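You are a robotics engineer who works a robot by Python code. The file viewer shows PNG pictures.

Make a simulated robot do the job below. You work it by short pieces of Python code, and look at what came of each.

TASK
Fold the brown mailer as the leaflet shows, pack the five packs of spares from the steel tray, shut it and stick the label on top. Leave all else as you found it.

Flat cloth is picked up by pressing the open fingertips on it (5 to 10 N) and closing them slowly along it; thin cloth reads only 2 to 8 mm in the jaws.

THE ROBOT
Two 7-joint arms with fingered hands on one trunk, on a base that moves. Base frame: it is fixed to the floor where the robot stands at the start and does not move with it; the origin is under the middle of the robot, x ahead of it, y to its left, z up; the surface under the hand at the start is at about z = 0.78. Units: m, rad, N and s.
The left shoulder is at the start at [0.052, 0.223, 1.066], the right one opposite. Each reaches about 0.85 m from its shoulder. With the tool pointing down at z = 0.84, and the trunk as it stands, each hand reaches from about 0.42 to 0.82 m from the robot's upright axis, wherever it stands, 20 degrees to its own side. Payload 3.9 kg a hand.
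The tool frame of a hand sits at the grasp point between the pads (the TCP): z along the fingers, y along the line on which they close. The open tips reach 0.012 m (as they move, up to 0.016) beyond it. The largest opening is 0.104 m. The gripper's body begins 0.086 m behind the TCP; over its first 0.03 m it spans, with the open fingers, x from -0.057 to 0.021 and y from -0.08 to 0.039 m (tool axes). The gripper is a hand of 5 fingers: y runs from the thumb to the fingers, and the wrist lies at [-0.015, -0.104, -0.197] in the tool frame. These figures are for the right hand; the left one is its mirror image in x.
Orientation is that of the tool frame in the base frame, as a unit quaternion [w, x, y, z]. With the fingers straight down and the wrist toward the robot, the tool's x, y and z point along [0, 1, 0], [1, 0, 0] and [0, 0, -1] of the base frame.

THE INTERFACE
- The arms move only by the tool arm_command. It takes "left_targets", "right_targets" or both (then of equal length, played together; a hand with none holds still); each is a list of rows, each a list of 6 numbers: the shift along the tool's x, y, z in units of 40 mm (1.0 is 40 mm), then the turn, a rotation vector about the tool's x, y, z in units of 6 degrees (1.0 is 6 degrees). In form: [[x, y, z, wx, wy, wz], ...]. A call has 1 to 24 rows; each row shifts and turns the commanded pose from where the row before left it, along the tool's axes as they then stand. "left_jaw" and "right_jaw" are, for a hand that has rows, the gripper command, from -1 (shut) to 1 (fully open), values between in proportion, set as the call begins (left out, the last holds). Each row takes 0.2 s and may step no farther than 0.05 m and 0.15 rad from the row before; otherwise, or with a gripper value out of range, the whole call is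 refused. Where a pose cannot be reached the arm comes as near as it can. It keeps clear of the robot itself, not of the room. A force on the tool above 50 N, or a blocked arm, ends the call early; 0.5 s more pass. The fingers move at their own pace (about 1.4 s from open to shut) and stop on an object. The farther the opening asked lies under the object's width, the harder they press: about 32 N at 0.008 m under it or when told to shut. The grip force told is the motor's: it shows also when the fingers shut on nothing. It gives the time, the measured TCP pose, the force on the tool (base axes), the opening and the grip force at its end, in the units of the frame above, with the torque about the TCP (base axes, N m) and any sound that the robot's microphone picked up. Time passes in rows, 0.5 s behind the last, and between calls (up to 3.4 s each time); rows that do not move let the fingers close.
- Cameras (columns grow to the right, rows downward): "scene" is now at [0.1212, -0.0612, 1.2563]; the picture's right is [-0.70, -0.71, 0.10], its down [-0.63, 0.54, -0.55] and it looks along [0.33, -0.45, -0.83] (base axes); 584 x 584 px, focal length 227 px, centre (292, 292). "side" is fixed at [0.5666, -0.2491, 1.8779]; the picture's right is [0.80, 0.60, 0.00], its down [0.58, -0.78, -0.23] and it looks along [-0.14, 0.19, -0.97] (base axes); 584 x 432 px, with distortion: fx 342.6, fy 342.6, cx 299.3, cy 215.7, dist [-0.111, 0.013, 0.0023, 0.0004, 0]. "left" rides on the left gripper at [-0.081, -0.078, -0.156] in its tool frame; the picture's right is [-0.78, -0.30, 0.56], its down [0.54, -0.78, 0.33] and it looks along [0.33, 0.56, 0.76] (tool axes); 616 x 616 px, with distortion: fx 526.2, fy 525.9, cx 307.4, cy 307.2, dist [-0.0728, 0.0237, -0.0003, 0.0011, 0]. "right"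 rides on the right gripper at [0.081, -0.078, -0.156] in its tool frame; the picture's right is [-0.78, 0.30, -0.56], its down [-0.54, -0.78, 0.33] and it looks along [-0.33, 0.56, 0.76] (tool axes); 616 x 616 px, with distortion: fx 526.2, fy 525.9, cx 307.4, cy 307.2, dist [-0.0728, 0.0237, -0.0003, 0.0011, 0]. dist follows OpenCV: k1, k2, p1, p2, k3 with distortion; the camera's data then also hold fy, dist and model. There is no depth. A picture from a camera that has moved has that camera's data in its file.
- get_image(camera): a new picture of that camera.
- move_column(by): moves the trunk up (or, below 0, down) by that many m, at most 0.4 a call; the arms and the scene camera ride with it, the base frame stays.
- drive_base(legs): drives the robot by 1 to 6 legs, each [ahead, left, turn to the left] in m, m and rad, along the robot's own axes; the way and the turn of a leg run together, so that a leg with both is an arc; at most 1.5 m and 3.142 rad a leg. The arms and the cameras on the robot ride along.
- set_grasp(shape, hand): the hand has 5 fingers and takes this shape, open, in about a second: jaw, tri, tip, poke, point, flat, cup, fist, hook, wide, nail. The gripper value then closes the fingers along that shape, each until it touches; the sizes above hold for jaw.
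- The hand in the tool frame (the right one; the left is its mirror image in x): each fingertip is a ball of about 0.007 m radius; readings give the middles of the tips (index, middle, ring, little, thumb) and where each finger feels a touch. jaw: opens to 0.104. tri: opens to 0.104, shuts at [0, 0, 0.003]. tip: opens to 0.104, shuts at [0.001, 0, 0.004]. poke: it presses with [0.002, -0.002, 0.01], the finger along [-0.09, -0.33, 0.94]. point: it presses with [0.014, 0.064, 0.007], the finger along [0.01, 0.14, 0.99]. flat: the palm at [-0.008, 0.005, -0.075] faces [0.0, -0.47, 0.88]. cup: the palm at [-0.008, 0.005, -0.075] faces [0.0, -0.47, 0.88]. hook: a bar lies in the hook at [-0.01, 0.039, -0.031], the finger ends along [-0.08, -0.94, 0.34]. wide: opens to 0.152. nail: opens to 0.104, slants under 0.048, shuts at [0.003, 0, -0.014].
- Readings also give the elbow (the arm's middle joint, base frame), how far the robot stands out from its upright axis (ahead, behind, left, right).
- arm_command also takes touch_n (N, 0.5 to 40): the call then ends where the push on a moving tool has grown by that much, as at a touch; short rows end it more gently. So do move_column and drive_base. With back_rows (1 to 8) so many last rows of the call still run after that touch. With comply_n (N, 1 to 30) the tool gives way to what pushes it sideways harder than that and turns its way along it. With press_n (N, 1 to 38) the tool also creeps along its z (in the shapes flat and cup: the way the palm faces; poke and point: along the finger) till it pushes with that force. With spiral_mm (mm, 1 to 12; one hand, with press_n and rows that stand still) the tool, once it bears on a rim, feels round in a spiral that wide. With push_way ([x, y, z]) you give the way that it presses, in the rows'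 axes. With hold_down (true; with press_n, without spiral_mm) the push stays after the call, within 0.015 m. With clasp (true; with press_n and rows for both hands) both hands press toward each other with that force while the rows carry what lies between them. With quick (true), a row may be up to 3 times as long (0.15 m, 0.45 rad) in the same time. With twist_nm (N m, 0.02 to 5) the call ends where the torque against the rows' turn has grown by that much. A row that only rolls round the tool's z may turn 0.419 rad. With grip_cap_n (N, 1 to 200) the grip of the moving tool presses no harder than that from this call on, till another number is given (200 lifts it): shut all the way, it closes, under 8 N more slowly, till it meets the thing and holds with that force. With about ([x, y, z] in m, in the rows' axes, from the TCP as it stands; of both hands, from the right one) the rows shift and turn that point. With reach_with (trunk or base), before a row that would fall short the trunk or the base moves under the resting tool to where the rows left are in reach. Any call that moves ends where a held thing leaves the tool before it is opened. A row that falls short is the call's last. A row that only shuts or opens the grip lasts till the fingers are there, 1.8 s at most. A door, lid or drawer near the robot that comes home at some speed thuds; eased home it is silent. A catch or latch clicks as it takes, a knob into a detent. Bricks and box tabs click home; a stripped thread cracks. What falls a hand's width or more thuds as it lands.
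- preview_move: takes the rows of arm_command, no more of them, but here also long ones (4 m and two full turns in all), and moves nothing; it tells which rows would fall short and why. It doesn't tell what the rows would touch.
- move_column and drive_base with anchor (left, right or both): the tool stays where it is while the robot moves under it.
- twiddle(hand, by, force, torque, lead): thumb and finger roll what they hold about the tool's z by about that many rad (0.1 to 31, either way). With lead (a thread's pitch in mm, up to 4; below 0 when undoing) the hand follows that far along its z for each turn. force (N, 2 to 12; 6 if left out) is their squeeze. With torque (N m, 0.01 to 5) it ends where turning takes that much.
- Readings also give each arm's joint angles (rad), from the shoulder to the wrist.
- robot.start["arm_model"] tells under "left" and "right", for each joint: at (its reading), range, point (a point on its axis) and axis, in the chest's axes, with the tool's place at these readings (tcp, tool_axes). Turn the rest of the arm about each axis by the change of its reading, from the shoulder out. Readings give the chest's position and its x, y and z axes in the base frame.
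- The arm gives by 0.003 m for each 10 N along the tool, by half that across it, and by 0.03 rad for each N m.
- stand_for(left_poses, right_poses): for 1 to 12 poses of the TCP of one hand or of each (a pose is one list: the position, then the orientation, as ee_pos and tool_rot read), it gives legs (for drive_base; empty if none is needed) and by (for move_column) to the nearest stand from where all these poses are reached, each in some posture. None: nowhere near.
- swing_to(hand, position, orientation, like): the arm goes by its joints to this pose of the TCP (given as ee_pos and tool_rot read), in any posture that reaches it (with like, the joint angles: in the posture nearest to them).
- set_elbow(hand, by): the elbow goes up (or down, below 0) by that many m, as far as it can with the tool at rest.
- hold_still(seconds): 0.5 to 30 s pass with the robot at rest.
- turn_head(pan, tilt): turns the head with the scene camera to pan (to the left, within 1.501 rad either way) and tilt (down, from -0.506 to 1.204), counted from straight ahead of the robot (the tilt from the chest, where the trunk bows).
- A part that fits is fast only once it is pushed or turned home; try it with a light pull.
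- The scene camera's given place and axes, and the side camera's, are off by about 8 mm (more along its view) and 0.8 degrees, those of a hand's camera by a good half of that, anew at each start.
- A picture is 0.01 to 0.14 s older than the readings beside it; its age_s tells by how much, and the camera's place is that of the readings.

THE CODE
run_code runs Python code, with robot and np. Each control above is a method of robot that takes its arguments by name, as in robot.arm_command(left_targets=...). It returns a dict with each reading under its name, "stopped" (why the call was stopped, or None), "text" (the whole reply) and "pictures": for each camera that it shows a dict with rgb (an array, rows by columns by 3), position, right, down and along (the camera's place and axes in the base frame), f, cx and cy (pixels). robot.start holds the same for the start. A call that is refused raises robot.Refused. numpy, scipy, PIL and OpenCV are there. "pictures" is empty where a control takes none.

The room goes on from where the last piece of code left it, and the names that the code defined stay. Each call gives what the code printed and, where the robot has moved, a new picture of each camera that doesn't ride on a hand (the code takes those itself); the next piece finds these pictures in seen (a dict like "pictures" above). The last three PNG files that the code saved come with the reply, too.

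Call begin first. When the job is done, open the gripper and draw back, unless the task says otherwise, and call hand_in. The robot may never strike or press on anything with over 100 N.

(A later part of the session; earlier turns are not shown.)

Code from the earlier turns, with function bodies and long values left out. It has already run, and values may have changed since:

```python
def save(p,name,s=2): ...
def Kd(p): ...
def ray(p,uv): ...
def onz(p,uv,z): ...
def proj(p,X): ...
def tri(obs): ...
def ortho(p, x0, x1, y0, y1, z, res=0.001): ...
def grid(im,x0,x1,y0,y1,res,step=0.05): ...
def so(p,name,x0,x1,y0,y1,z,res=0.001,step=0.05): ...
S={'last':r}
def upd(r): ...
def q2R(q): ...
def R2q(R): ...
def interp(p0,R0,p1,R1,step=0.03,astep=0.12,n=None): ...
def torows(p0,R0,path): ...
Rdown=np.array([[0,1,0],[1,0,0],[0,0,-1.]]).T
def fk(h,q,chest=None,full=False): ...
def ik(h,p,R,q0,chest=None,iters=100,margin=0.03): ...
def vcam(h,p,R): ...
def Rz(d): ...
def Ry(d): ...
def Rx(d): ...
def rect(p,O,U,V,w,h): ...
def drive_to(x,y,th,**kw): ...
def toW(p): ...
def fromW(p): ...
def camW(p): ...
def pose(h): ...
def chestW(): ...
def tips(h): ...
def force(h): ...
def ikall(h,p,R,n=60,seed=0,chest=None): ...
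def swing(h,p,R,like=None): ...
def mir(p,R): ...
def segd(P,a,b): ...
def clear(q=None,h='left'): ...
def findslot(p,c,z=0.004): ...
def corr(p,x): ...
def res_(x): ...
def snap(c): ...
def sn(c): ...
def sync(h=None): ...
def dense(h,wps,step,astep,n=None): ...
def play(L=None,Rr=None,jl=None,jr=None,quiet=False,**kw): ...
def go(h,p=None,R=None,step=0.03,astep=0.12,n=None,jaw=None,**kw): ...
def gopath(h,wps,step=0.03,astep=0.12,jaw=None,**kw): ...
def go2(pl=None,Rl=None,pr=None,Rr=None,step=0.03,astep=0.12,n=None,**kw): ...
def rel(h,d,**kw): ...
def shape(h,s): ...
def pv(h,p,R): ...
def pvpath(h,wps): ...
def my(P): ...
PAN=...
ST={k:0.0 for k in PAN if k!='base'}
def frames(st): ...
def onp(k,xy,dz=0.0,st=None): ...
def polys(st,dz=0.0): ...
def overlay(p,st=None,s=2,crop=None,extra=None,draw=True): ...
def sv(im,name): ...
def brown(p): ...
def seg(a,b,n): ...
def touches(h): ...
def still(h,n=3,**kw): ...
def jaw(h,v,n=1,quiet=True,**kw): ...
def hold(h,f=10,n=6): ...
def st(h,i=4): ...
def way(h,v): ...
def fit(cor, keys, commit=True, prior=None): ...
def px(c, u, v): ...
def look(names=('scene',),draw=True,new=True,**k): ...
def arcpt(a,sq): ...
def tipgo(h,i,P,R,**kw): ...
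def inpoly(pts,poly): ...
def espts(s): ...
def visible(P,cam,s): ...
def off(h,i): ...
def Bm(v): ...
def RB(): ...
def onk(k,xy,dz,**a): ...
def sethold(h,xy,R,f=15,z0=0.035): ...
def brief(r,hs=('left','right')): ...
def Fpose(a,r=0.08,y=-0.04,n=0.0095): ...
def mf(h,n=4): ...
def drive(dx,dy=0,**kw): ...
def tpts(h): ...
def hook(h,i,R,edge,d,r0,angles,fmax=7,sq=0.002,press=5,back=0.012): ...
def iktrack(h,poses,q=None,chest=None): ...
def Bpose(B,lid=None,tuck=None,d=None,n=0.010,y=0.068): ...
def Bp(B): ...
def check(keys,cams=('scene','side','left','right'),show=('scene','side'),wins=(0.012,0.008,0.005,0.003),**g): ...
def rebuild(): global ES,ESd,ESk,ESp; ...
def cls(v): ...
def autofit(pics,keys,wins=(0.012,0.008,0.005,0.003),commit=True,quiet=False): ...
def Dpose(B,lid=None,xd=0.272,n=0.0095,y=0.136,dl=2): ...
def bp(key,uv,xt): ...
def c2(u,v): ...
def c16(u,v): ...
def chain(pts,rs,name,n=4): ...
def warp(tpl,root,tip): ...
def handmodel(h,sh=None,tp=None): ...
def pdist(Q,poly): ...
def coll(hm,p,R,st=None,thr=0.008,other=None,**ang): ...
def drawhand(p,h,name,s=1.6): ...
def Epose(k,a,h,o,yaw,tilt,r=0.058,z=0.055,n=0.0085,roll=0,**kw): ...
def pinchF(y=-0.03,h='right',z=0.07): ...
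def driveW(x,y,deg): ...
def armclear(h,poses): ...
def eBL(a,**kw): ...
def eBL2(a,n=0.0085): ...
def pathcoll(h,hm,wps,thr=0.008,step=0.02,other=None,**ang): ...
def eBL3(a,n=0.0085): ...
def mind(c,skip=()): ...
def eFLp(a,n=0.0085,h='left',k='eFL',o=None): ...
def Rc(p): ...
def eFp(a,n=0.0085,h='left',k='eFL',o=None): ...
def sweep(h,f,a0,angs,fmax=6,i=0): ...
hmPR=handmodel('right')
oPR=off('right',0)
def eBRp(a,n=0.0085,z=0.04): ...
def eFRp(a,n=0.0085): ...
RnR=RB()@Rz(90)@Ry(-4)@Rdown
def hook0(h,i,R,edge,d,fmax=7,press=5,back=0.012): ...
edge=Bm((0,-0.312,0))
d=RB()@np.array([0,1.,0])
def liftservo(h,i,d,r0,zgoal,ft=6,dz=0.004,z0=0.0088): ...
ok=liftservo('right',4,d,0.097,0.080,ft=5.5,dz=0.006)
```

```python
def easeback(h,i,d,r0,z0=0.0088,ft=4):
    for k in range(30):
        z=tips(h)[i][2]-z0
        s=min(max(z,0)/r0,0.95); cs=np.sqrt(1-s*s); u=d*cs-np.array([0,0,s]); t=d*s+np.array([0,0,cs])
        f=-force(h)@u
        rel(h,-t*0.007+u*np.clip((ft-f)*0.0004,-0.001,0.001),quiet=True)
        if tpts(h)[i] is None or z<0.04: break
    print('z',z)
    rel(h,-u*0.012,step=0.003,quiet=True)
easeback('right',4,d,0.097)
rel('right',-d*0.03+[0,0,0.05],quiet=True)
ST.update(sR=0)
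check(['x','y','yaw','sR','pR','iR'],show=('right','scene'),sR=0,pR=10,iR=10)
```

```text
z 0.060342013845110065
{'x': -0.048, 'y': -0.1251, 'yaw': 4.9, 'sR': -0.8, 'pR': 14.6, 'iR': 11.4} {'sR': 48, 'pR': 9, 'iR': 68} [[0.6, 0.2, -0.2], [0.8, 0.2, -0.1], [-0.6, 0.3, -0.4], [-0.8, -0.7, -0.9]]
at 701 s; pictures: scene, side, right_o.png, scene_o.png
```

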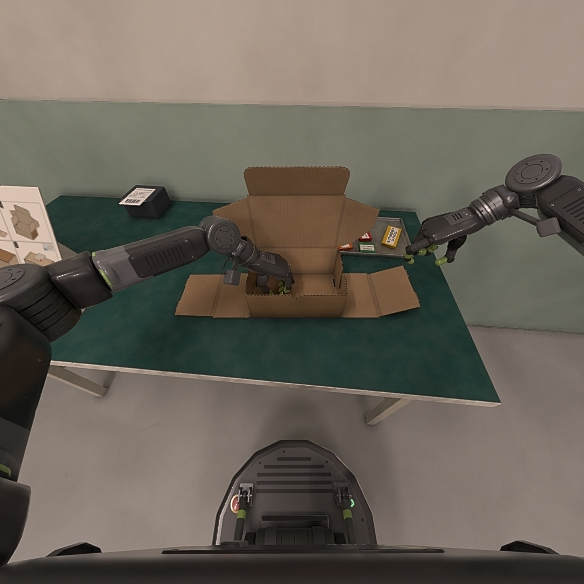

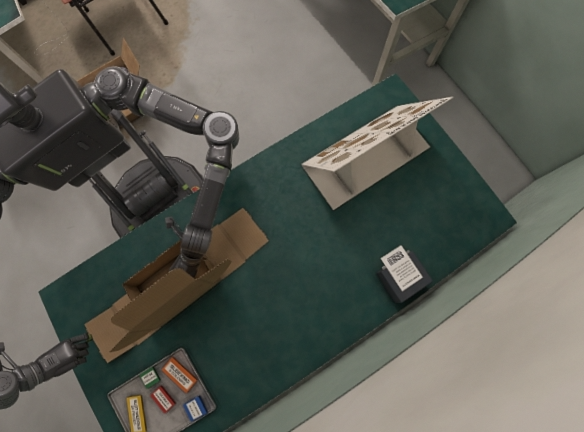

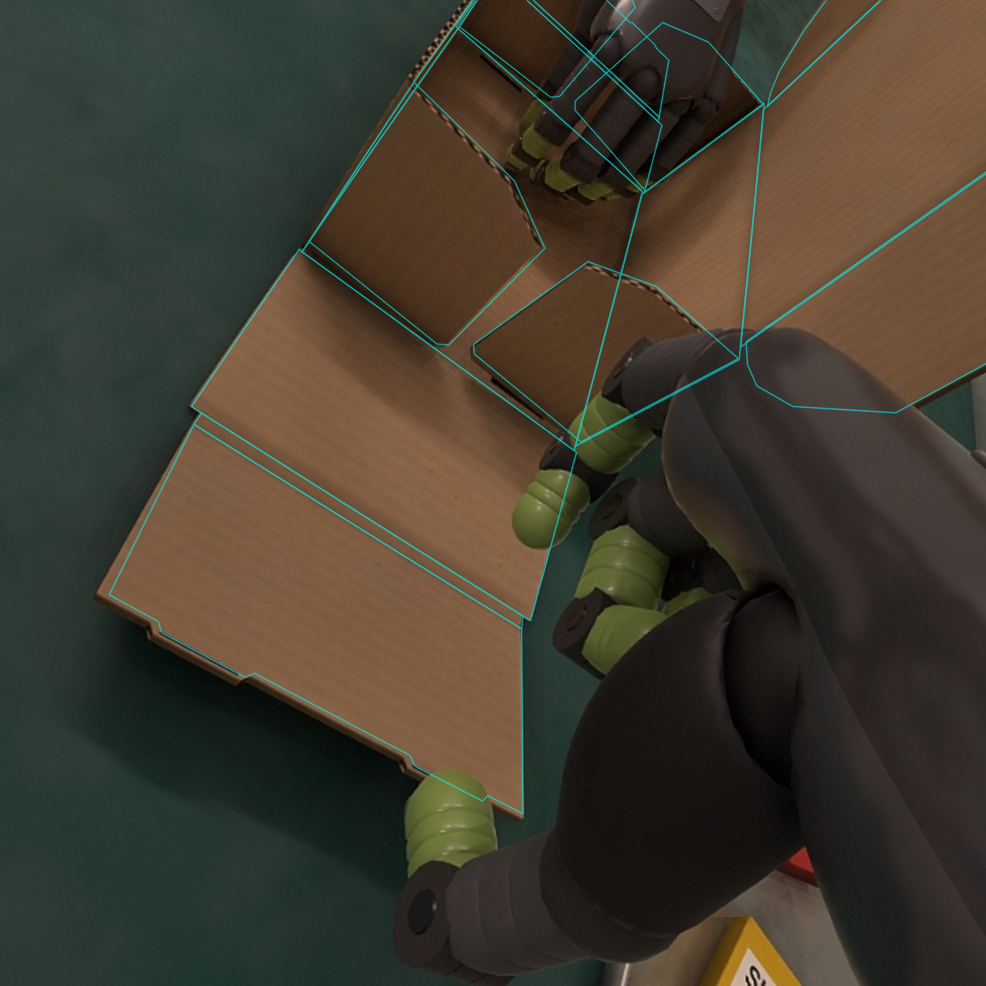

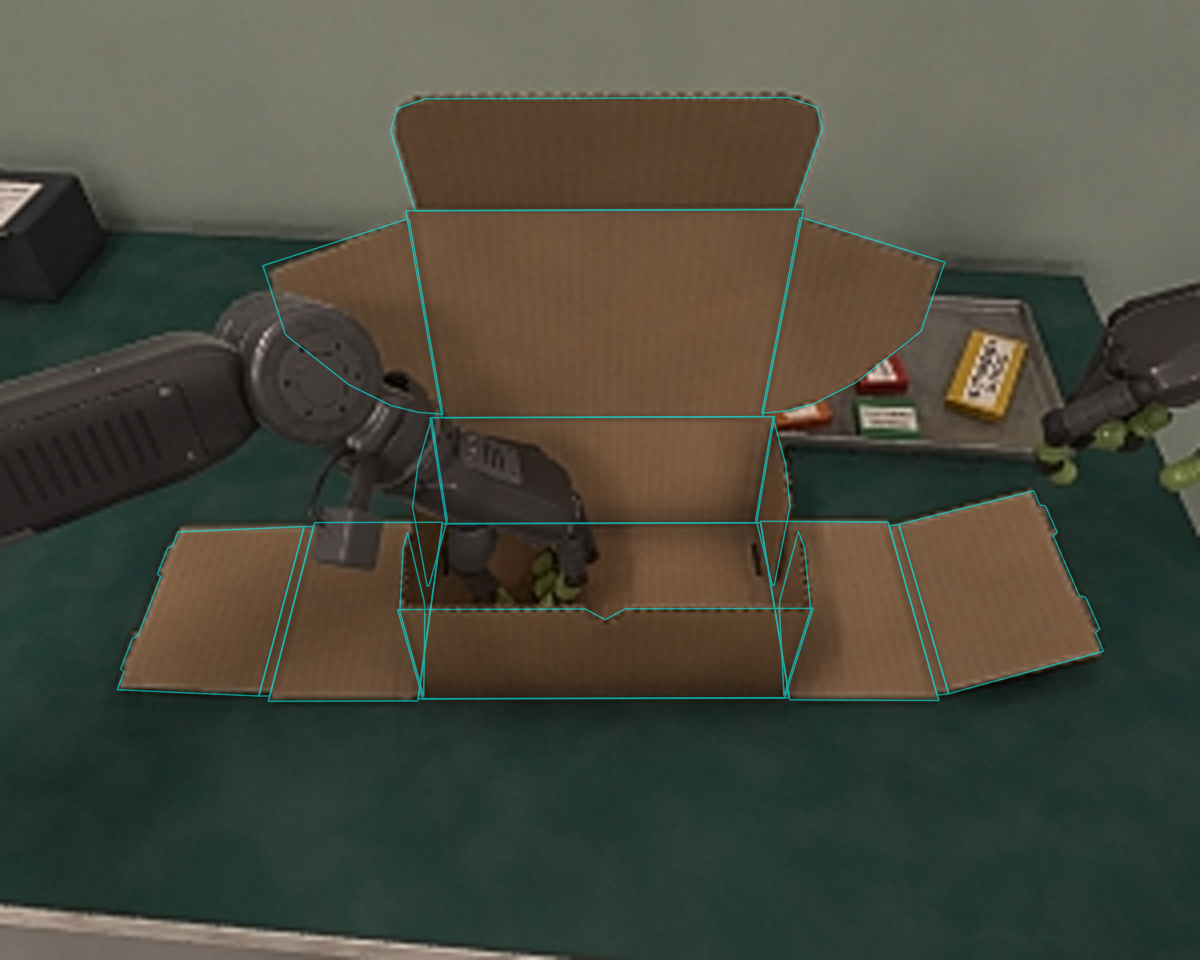

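```python
shape('right','point'); sync('right'); still('right',3,quiet=True)
pl,Rl=pose('left'); hmJL=handmodel('left')
ST.update(sR=0,pR=13,iR=12)
def Spose(h,o,s,t,tilt,r=0.07,n=0.0085,x=-0.008,yaw=88):
    sd='R' if h=='right' else 'L'; sg=-1 if h=='right' else 1
    ang={'s'+sd:s,'p'+sd:t*0.52,'i'+sd:t*0.48}
    R=RB()@Rz(-sg*yaw)@Ry(tilt)@Rdown
    return onk('i'+sd,(x,sg*(0.22+r)),-n,**ang)-R@o,R,ang
def side1(phi,h='right',o=None,n=0.0085):
    s=np.interp(phi,[25,55,142,270],[0,14,90.5,90.5]); t=phi-s
    return Spose(h,oPR if o is None else o,s,t,np.interp(phi,[25,60,100,140,180,210],[-35,-35,-25,-15,-8,0]),r=np.interp(phi,[25,60,100,180,210],[0.083,0.076,0.07,0.065,0.06]),n=n)
for phi in (25,35,45,60,80,100,120,142,160,180,200,210):
    p,R,ang=side1(phi); print(phi,p.round(3),coll(hmPR,p,R,thr=0.012,other=(hmJL,pl,Rl),**ang))
armclear('right',[side1(a)[:2] for a in (25,45,60,80,100,120,142,160,180,200)])
# gap between panel edge and dust flap / lid
for phi in (80,100,120,142,160,180):
    ang=side1(phi)[2]; s=dict(ST); s.update(ang); T=frames(s); pts=np.array([onp('iR',(0.0745-0.003*u,-0.22-0.092*u),0,s) for u in np.linspace(0,1,8)]+[onp('sR',(0.078,-0.213),0,s)])
    print(phi,{k:round(float(pdist((pts-T[k][1])@T[k][0],PAN[k][3]).min()*1000),1) for k in ('dR','lid')})
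```

```text
25 [-0.014 -0.475 -0.006] [('iR', 'index', -5.2), ('iR', 'index_tip', -0.0)]
35 [-0.015 -0.467  0.015] [('iR', 'index', -3.8), ('iR', 'index_tip', -0.0)]
45 [-0.016 -0.456  0.034] [('iR', 'index', -2.1), ('iR', 'index_tip', -0.0)]
60 [-0.018 -0.435  0.061] [('iR', 'index', 0.4), ('iR', 'index_tip', 0.0)]
80 [-0.021 -0.399  0.102] [('iR', 'index', 1.3), ('iR', 'index_tip', 0.0)]
100 [-0.025 -0.354  0.128] [('iR', 'index', 2.1), ('iR', 'index_tip', 0.0)]
120 [-0.029 -0.305  0.14 ] [('iR', 'index', 2.8), ('iR', 'index_tip', 0.0)]
142 [-0.033 -0.252  0.135] [('iR', 'index', 3.2), ('iR', 'index_tip', 0.0)]
160 [-0.034 -0.241  0.12 ] [('iR', 'index', 3.4), ('iR', 'index_tip', 0.0)]
180 [-0.035 -0.235  0.101] [('iR', 'index', 3.4), ('iR', 'index_tip', 0.0)]
200 [-0.035 -0.239  0.084] [('pR', 'middle', 10.9), ('pR', 'thumb', 7.2), ('iR', 'index', 3.1), ('iR', 'index_tip', 0.0), ('iR', 'middle', 10.9), ('iR', 'thumb', 7.2), ('iR', 'thumb_tip', 11.1)]
210 [-0.034 -0.243  0.077] [('sR', 'middle', 8.3), ('sR', 'thumb', 5.1), ('pR', 'middle', 3.5), ('pR', 'ring', 9.0), ('pR', 'thumb', -0.4), ('iR', 'index', 2.9), ('iR', 'index_tip', 0.0), ('iR', 'middle', 3.5), ('iR', 'ring', 9.0), ('iR', 'thumb', -0.4), ('iR', 'thumb_tip', 5.7)]
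err mm, margin, leaflet [(np.float64(3.3), 0.09, 0), (np.float64(0.1), 0.28, 0), (np.float64(0.1), 0.27, 0), (np.float64(0.0), 0.33, 0), (np.float64(0.2), 0.42, 0), (np.float64(0.2), 0.52, 0), (np.float64(0.2), 0.63, 0), (np.float64(0.0), 0.68, 0), (np.float64(0.0), 0.74, 0), (np.float64(0.0), 0.81, 0)]
80 {'dR': 24.4, 'lid': 94.2}
100 {'dR': 9.6, 'lid': 52.6}
120 {'dR': 9.4, 'lid': 9.5}
142 {'dR': 6.2, 'lid': 9.3}
160 {'dR': 6.2, 'lid': 9.5}
180 {'dR': 6.2, 'lid': 9.6}
at 704 s; pictures: scene, side
```

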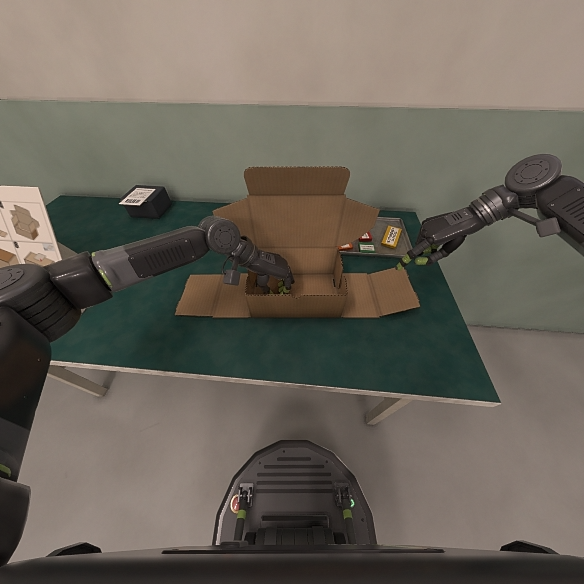

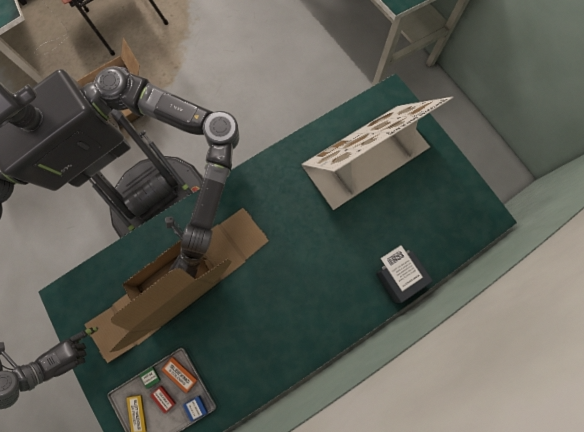

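```python
def side1(phi,h='right',o=None,n=0.0085):
    s=np.interp(phi,[25,55,142,270],[0,14,90.5,90.5]); t=phi-s
    return Spose(h,oPR if o is None else o,s,t,np.interp(phi,[25,60,100,140,180,210],[-35,-35,-25,-15,-8,0]),r=np.interp(phi,[25,60,100,180,210],[0.083,0.076,0.07,0.065,0.06]),n=n,yaw=np.interp(phi,[25,100],[68,85]))
f1=lambda a: side1(a)[:2]
p0,R0=f1(25); dd=RB()@np.array([0,1.,0])
wr=[(p0-dd*0.03+[0,0,0.07],R0),(p0-dd*0.03+[0,0,-0.002],R0),(p0-dd*0.012+[0,0,-0.002],R0)]
c=pathcoll('right',hmPR,wr,0.015); print(c); armclear('right',dense('right',wr,0.05,0.3)+[f1(a) for a in (25,45,60,100)])
if pvpath('right',wr+[f1(a) for a in (25,45,60,100)]):
    gopath('right',wr,quiet=True); st('right',0)
    go('right',p0+[0,0,-0.001],R0,step=0.004,quiet=True); st('right',0)
    aa=sweep('right',f1,25,(35,45,60,80),fmax=6)
    check(['sR','pR','iR'],show=('right','scene'),**side1(aa)[2])
```

```text
{('table', 'middle'): 13.9, ('iR', 'index'): 5.4, ('iR', 'index_tip'): 6.9}
err mm, margin, leaflet [(np.float64(0.3), 0.56, 0), (np.float64(0.3), 0.37, 0), (np.float64(0.0), 0.14, 0), (np.float64(0.2), 0.12, 0), (np.float64(0.0), 0.11, 0), (np.float64(0.1), 0.1, 0), (np.float64(0.1), 0.1, 0), (np.float64(0.2), 0.16, 0), (np.float64(0.1), 0.19, 0), (np.float64(0.1), 0.42, 0)]
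every row is in reach
right tcp [-0.0309 -0.4888 -0.0098] tip [-0.0303 -0.4353  0.0254] F [-0.2  0.   0.5] None | other F [ 0.4  1.6 16.7]
right tcp [-0.0298 -0.4761 -0.0061] tip [-0.0283 -0.4226  0.0294] F [ 0.1 -0.8 -0.1] right_touch: [[0.016, 0.0684, -0.0204], -, -, -, -] | other F [-0.6  1.3 15.8]
35 right tcp [-0.0302 -0.4679  0.0146] tip [-0.0308 -0.4145  0.0502] F [-0.4  0.5  0.4] None | other F [ 0.2  2.4 15.5]
45 right tcp [-0.03   -0.4593  0.0345] tip [-0.032  -0.4064  0.0703] F [-0.2  0.2 -0.5] right_touch: [[0.0156, 0.068, -0.0156], -, -, -, -] | other F [-0.6  1.5 16. ]
60 right tcp [-0.0276 -0.4356  0.0624] tip [-0.0337 -0.3818  0.0975] F [-0.1 -0.9 -0.4] right_touch: [[0.0196, 0.0678, 0.0051], -, -, -, -] | other F [-0.5 -0.7 15.2]
80 right tcp [-0.0267 -0.398   0.1028] tip [-0.0367 -0.3423  0.1337] F [-0.3 -1.4 -0.5] right_touch: [[0.0195, 0.0691, 0.0048], -, -, -, -] | other F [ 0.5  0.7 15.5]
{'sR': 34.8, 'pR': 55.5, 'iR': -7.3} {'sR': 63, 'pR': 35, 'iR': 57} [[0.6, 1.0, -1.2], [0.5, 0.8, -0.3], [-0.9, 0.2, -0.2], [0.2, -0.3, 2.0]]
at 712 s; pictures: scene, side, right_o.png, scene_o.png
```

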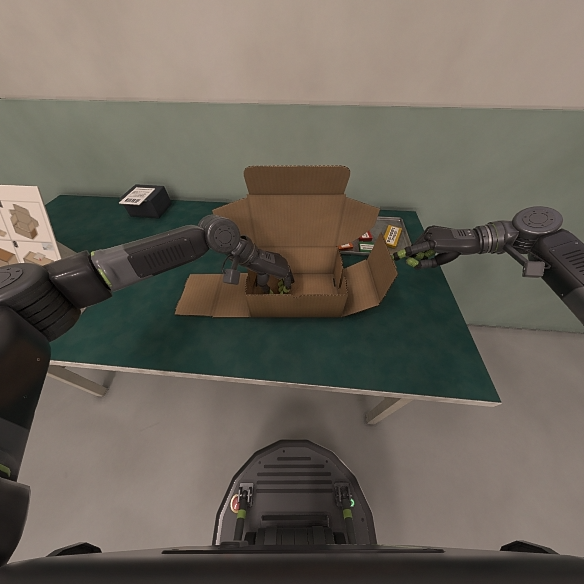

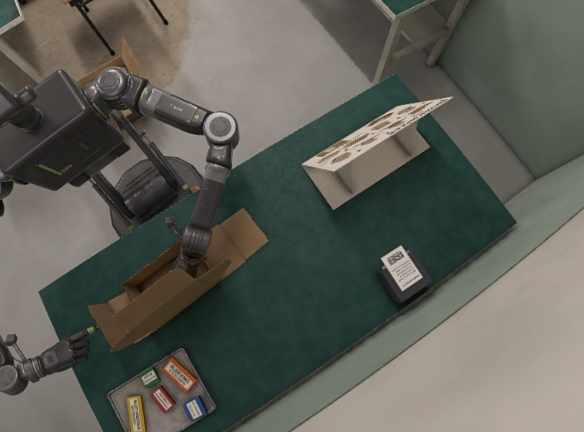

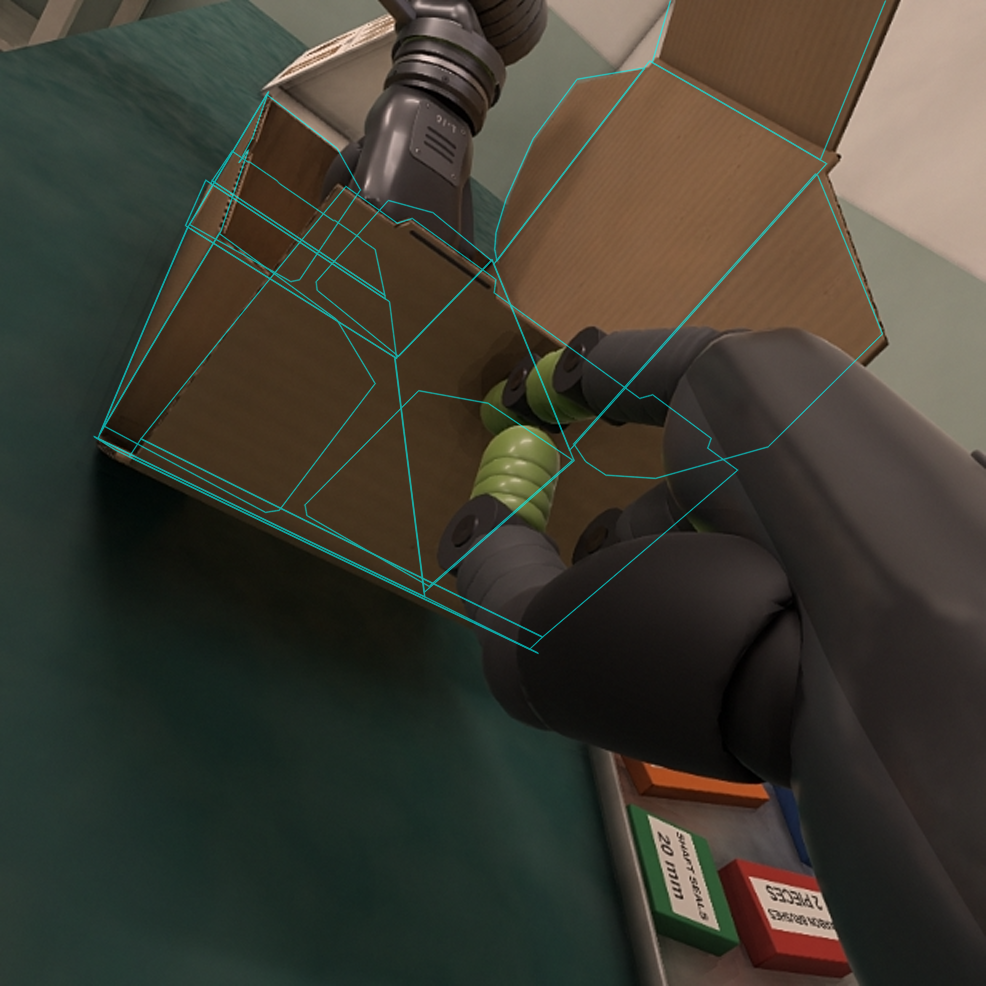

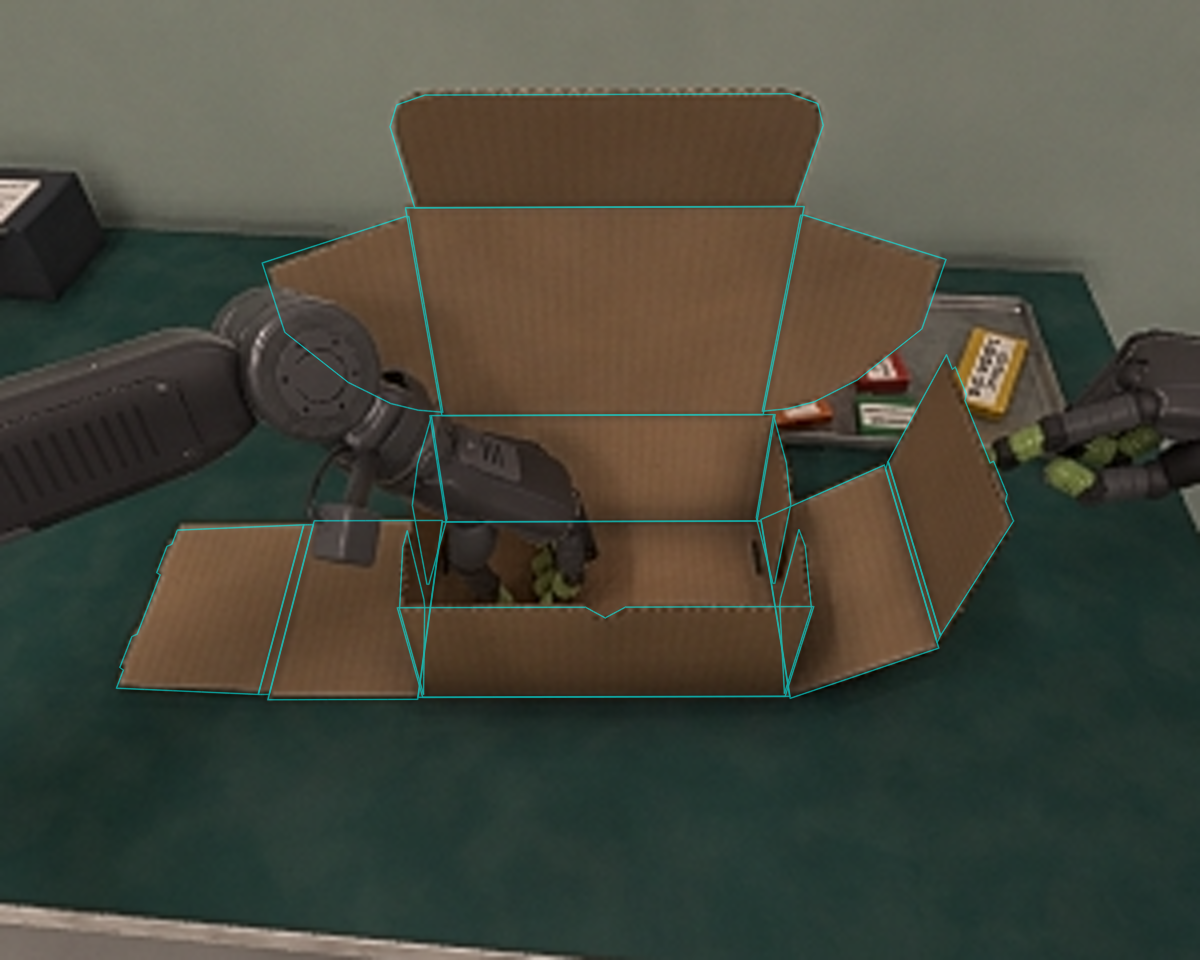

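```python
aa=sweep('right',f1,80,(95,110,122,134,143),fmax=6)
check(['sR','iR'],show=('right','scene','left'),**side1(aa)[2])
```

```text
95 right tcp [-0.0246 -0.3644  0.1232] tip [-0.0371 -0.3069  0.152 ] F [-0.6 -1.7  0.4] right_touch: [[0.0147, 0.0701, 0.0053], -, -, -, -] | other F [ 0.5  0.7 16. ]
110 right tcp [-0.0275 -0.3314  0.1369] tip [-0.04   -0.2743  0.1605] F [-0.8 -0.9  0.8] right_touch: [[0.0125, 0.0676, 0.005], -, -, -, -] | other F [ 2.4  1.7 15.9]
122 right tcp [-0.0319 -0.3014  0.141 ] tip [-0.046  -0.2419  0.1622] F [ 0.  -1.   0.9] right_touch: [[0.0147, 0.069, 0.0051], -, -, -, -] | other F [-0.7  1.4 16.3]
134 right tcp [-0.034  -0.272   0.1408] tip [-0.048  -0.2115  0.1588] F [ 0.3 -0.8  0. ] right_touch: [[0.0182, 0.0677, 0.0054], -, -, -, -] | other F [-0.   0.1 15.5]
143 right tcp [-0.0366 -0.2522  0.1332] tip [-0.0505 -0.1919  0.1487] F [ 0.5 -0.5  0.3] right_touch: [[0.0186, 0.0682, 0.0053], -, -, -, -] | other F [ 0.8  0.4 15.9]
{'sR': 90.1, 'iR': 27.3} {'sR': 46, 'iR': 62} [[0.3, -0.2, -0.5], [0.5, 0.4, -0.1], [-0.7, 1.0, -0.9], [1.0, -0.6, 1.2]]
at 718 s; pictures: scene, side, right_o.png, scene_o.png, left_o.png
```

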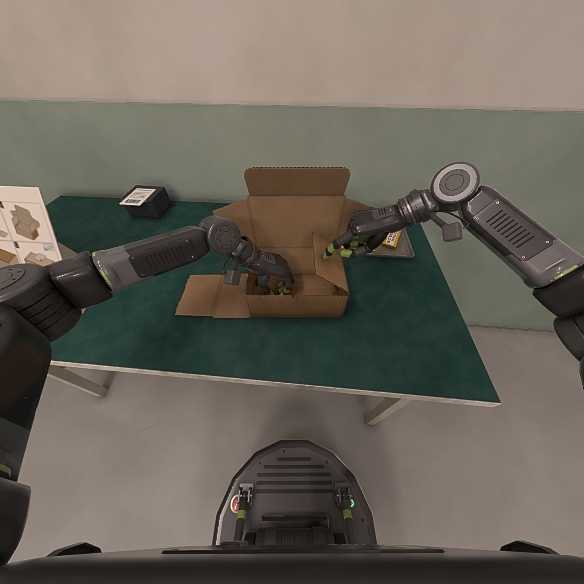

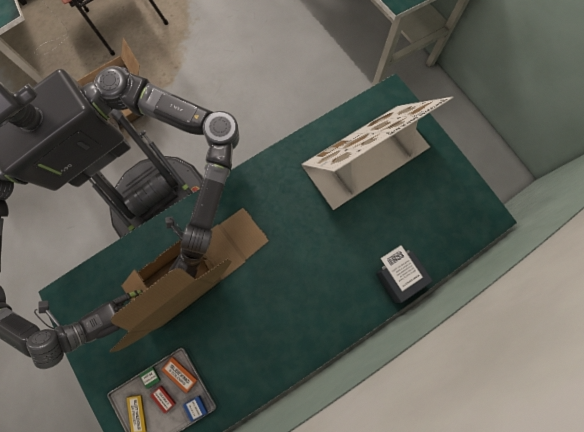

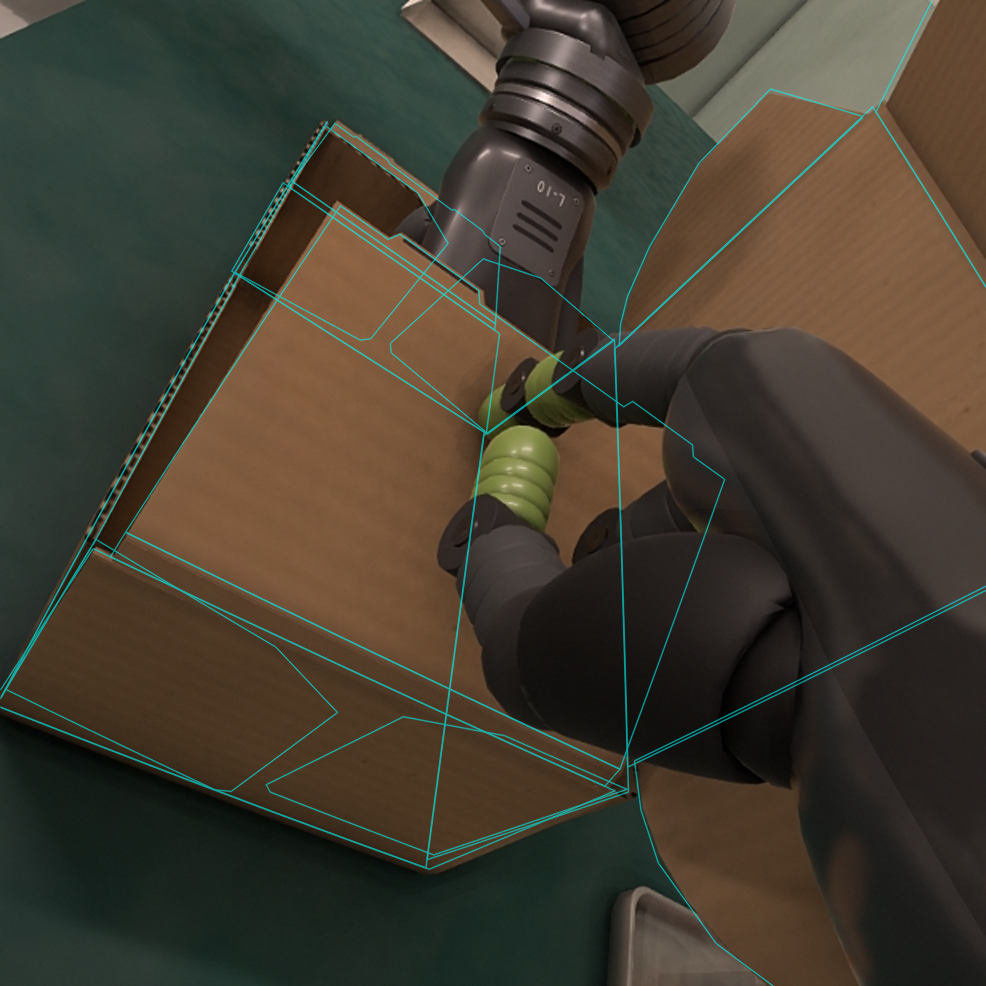

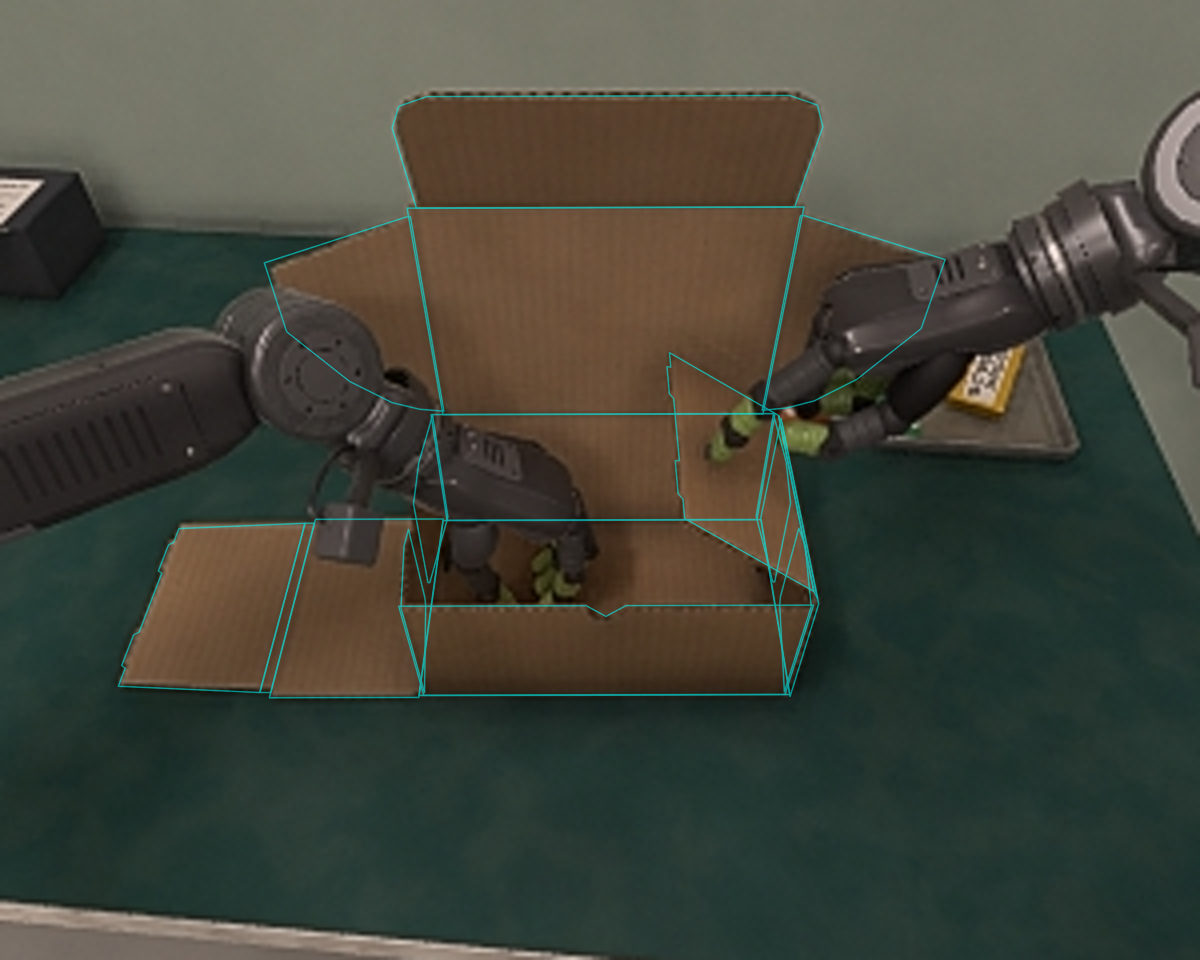

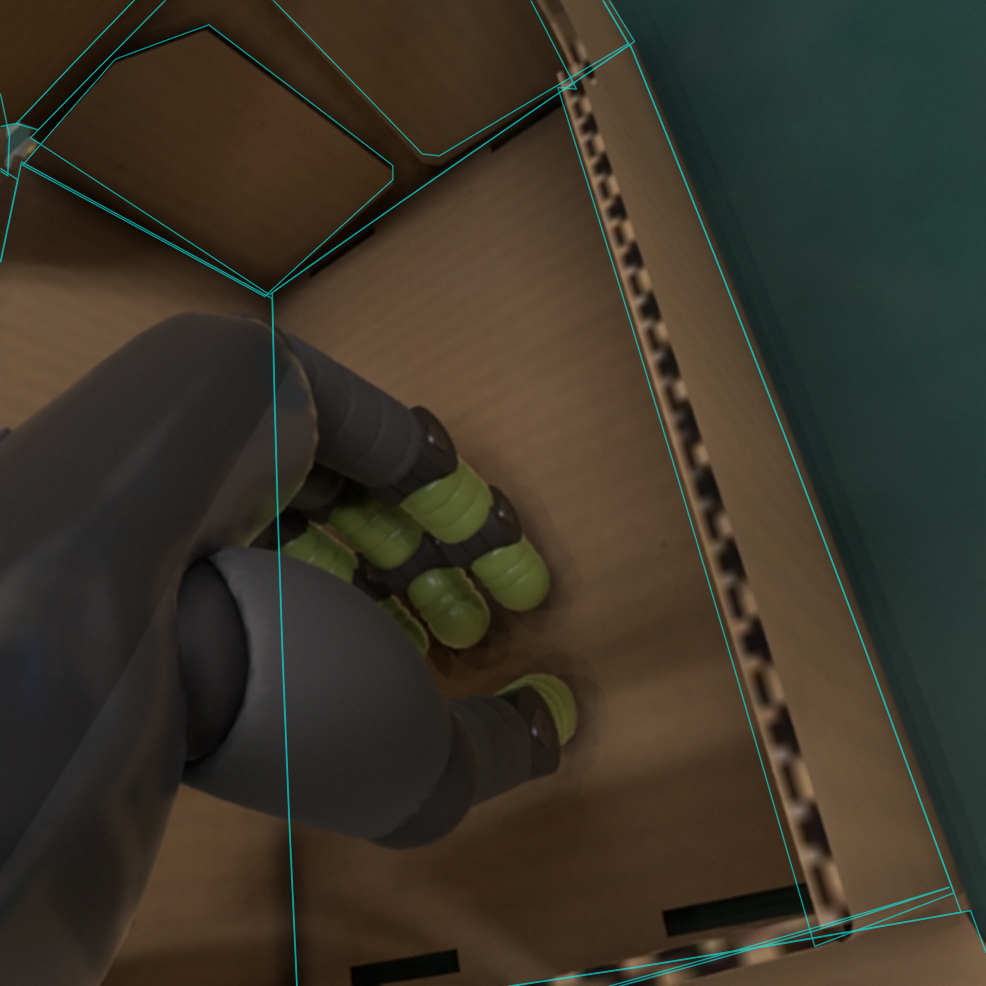

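```python
aa=sweep('right',f1,143,(158,172,186,200),fmax=6)
check(['sR','iR'],show=('right','scene','left'),**side1(aa)[2])
```

```text
158 right tcp [-0.0374 -0.2421  0.1224] tip [-0.0512 -0.1801  0.1351] F [-0.7 -1.4  1.9] right_touch: [[0.0167, 0.0671, 0.006], -, -, -, -] | other F [ 0.1 -0.2 15.3]
172 right tcp [-0.0368 -0.2353  0.109 ] tip [-0.051  -0.173   0.1193] F [ 0.1 -0.3  1.8] right_touch: [[0.0135, 0.0627, 0.0054], -, -, -, -] | other F [-0.5  1.  17.9]
186 right tcp [-0.0367 -0.2347  0.0969] tip [-0.0505 -0.1718  0.104 ] F [-0.9  0.1  1.4] right_touch: [[0.0146, 0.0617, 0.0056], -, -, -, -] | other F [ 0.6  0.4 14.3]
200 right tcp [-0.036  -0.2392  0.0843] tip [-0.0499 -0.1775  0.0879] F [-0.9  0.7  0.8] right_touch: [[0.0136, 0.0589, 0.0057], -, -, -, -] | other F [-0.2  1.  16.5]
{'sR': 88.8, 'iR': 51.2} {'sR': 39, 'iR': 69} [[0.5, 0.2, -0.3], [0.7, 0.2, -0.1], [-0.7, -0.2, 0.2], [-0.1, -0.8, -0.2]]
at 722 s; pictures: scene, side, right_o.png, scene_o.png, left_o.png
```

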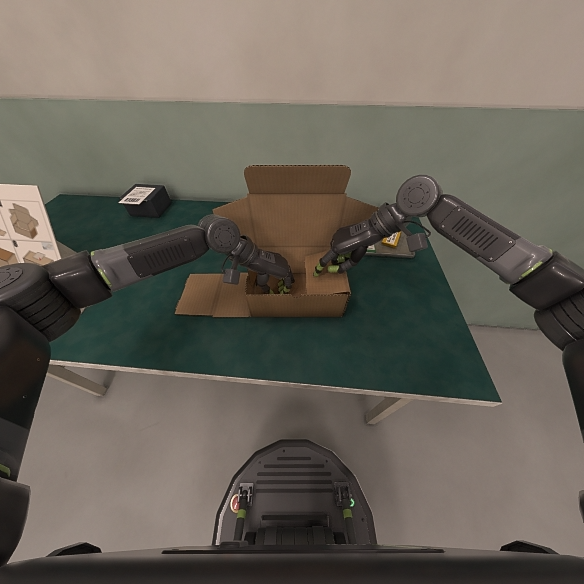

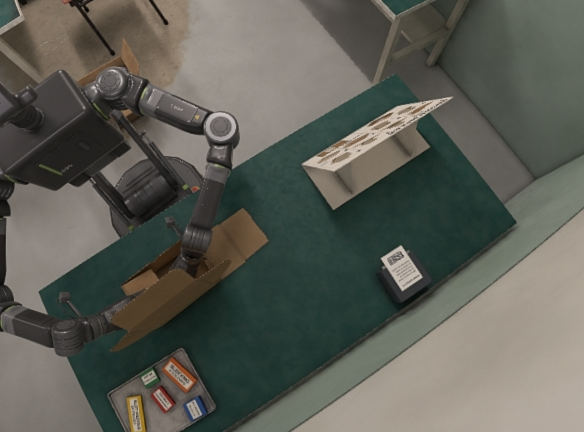

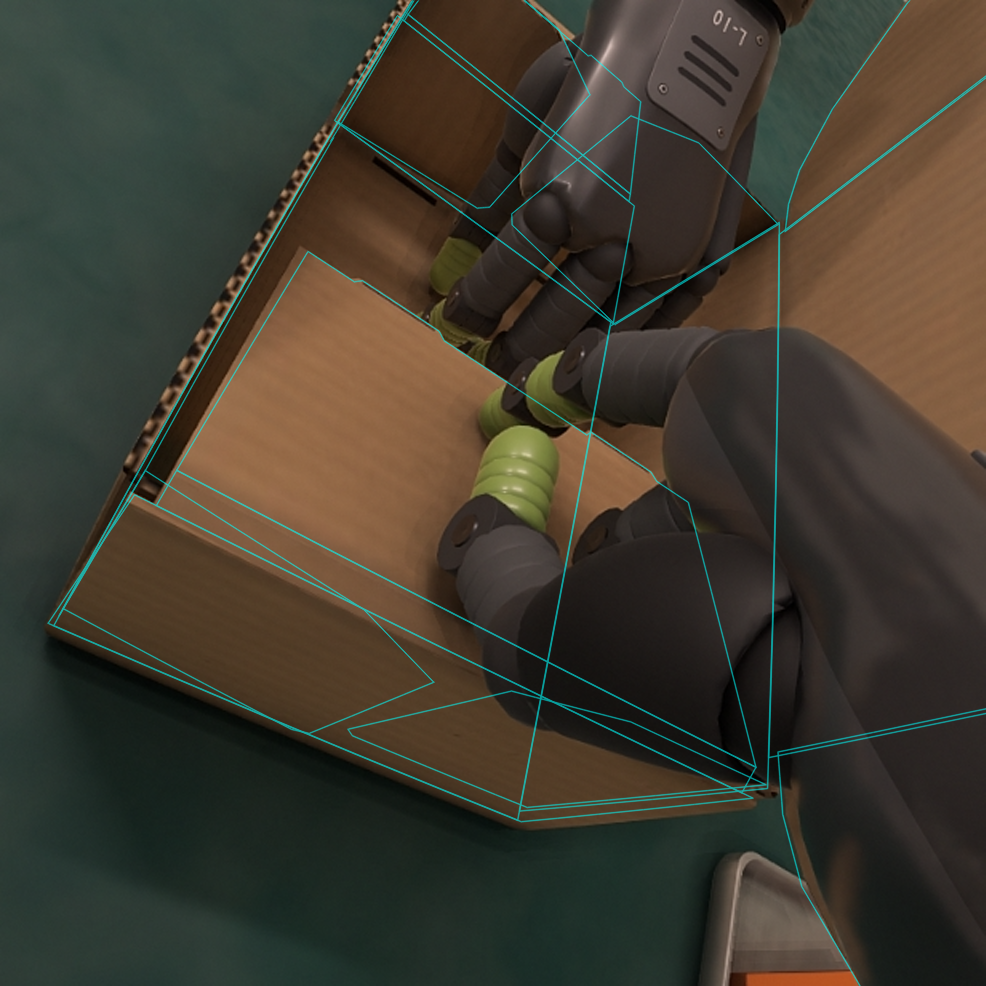

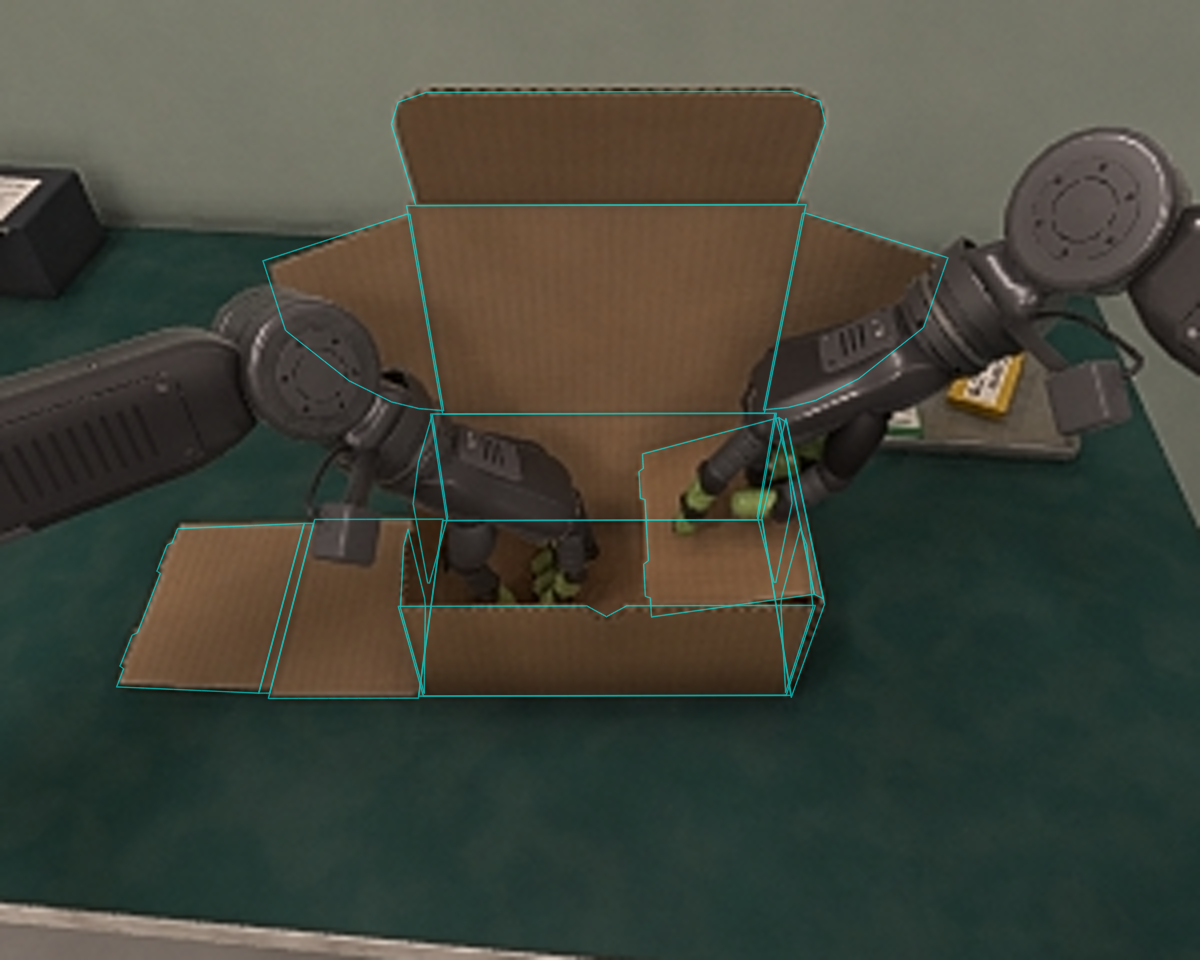

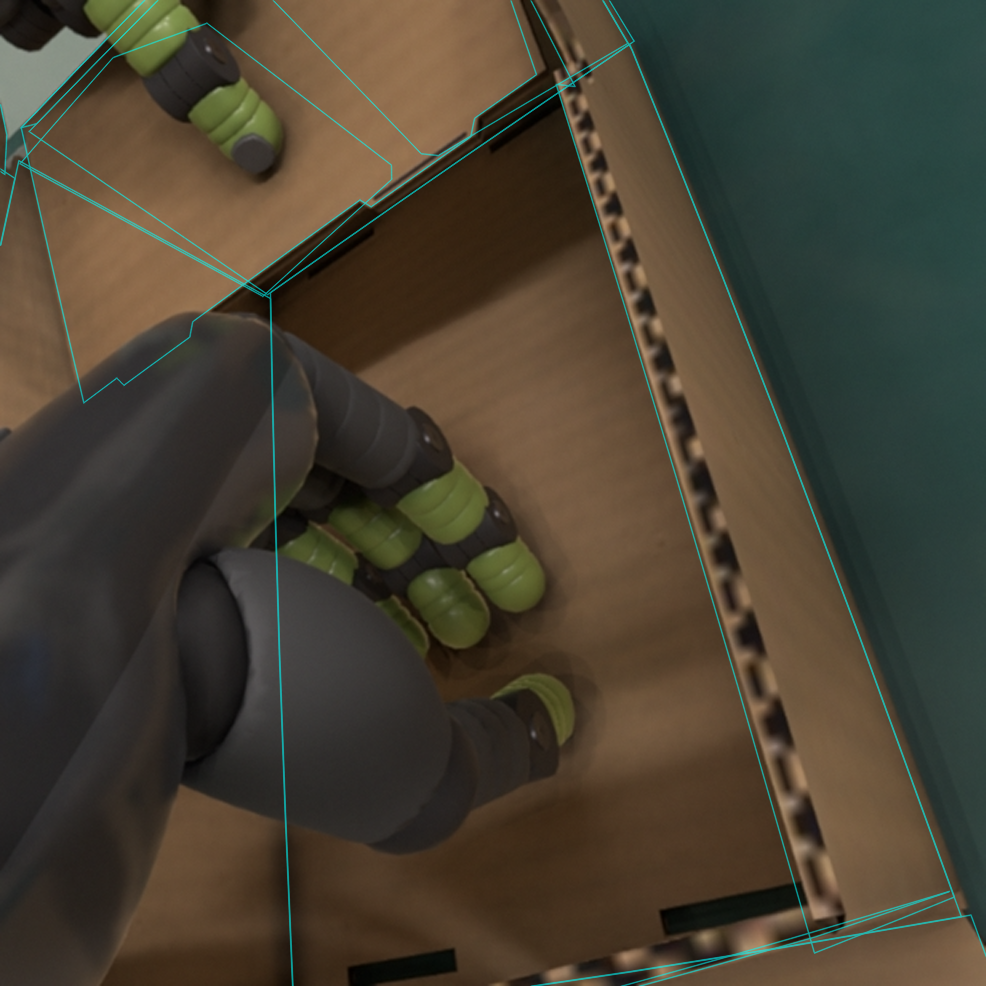

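```python
def relax(h,o,s0,t0,s1,t1):
    gopath(h,[Spose(h,o,s0+(s1-s0)*u,t0+(t1-t0)*u,-3-12*u,r=0.062,yaw=85)[:2] for u in np.linspace(0,1,9)[1:]],quiet=True); st(h,0)
relax('right',oPR,88,110,48,58)
rel('right',RB()@[0,-0.04,0.03],quiet=True)
check(['sR','iR'],show=('right','scene'),sR=56,pR=36,iR=34)
shape('right','jaw'); sync('right'); jaw('right',1,6,grip_cap_n=200)
JT={}
for v in (1,0.6,0.2,-0.2,-0.6):
    jaw('right',v,5); JT[v]=np.array(S['last']['right_fingertips']); print(v,S['last']['right_opening'],JT[v][[0,1,2,4]].round(4).tolist())
jaw('right',1,7)
```

```text
right tcp [-0.0276 -0.3616  0.1253] tip [-0.041  -0.3012  0.1417] F [-0.3 -0.4  0.1] None | other F [-0.6 -0.  16.7]
{'sR': 63.7, 'iR': 14.8} {'sR': 47, 'iR': 59} [[0.5, 0.6, -0.7], [0.5, 0.6, -0.1], [-0.3, -0.1, 0.3], [0.7, -0.7, 1.7]]
1 0.0995 [[0.0065, 0.0591, 0.0028], [-0.0108, 0.0584, 0.0039], [-0.0264, 0.0594, 0.0013], [-0.0006, -0.0596, 0.002]]
0.6 0.083 [[0.0058, 0.0494, 0.0042], [-0.0107, 0.0487, 0.0041], [-0.0274, 0.05, 0.001], [-0.0008, -0.0493, 0.0031]]
0.2 0.0635 [[0.0073, 0.0382, 0.0039], [-0.0118, 0.0376, 0.0037], [-0.0274, 0.0385, 0.001], [-0.0003, -0.0392, 0.0027]]
-0.2 0.0418 [[0.0062, 0.0282, 0.0031], [-0.0111, 0.0283, 0.0039], [-0.027, 0.0289, 0.001], [-0.0002, -0.0301, 0.0038]]
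-0.6 0.0211 [[0.0067, 0.017, 0.0036], [-0.0104, 0.0174, 0.0026], [-0.0274, 0.0179, -0.0005], [0.0, -0.0178, 0.003]]
at 743 s; pictures: scene, side, right_o.png, scene_o.png
```

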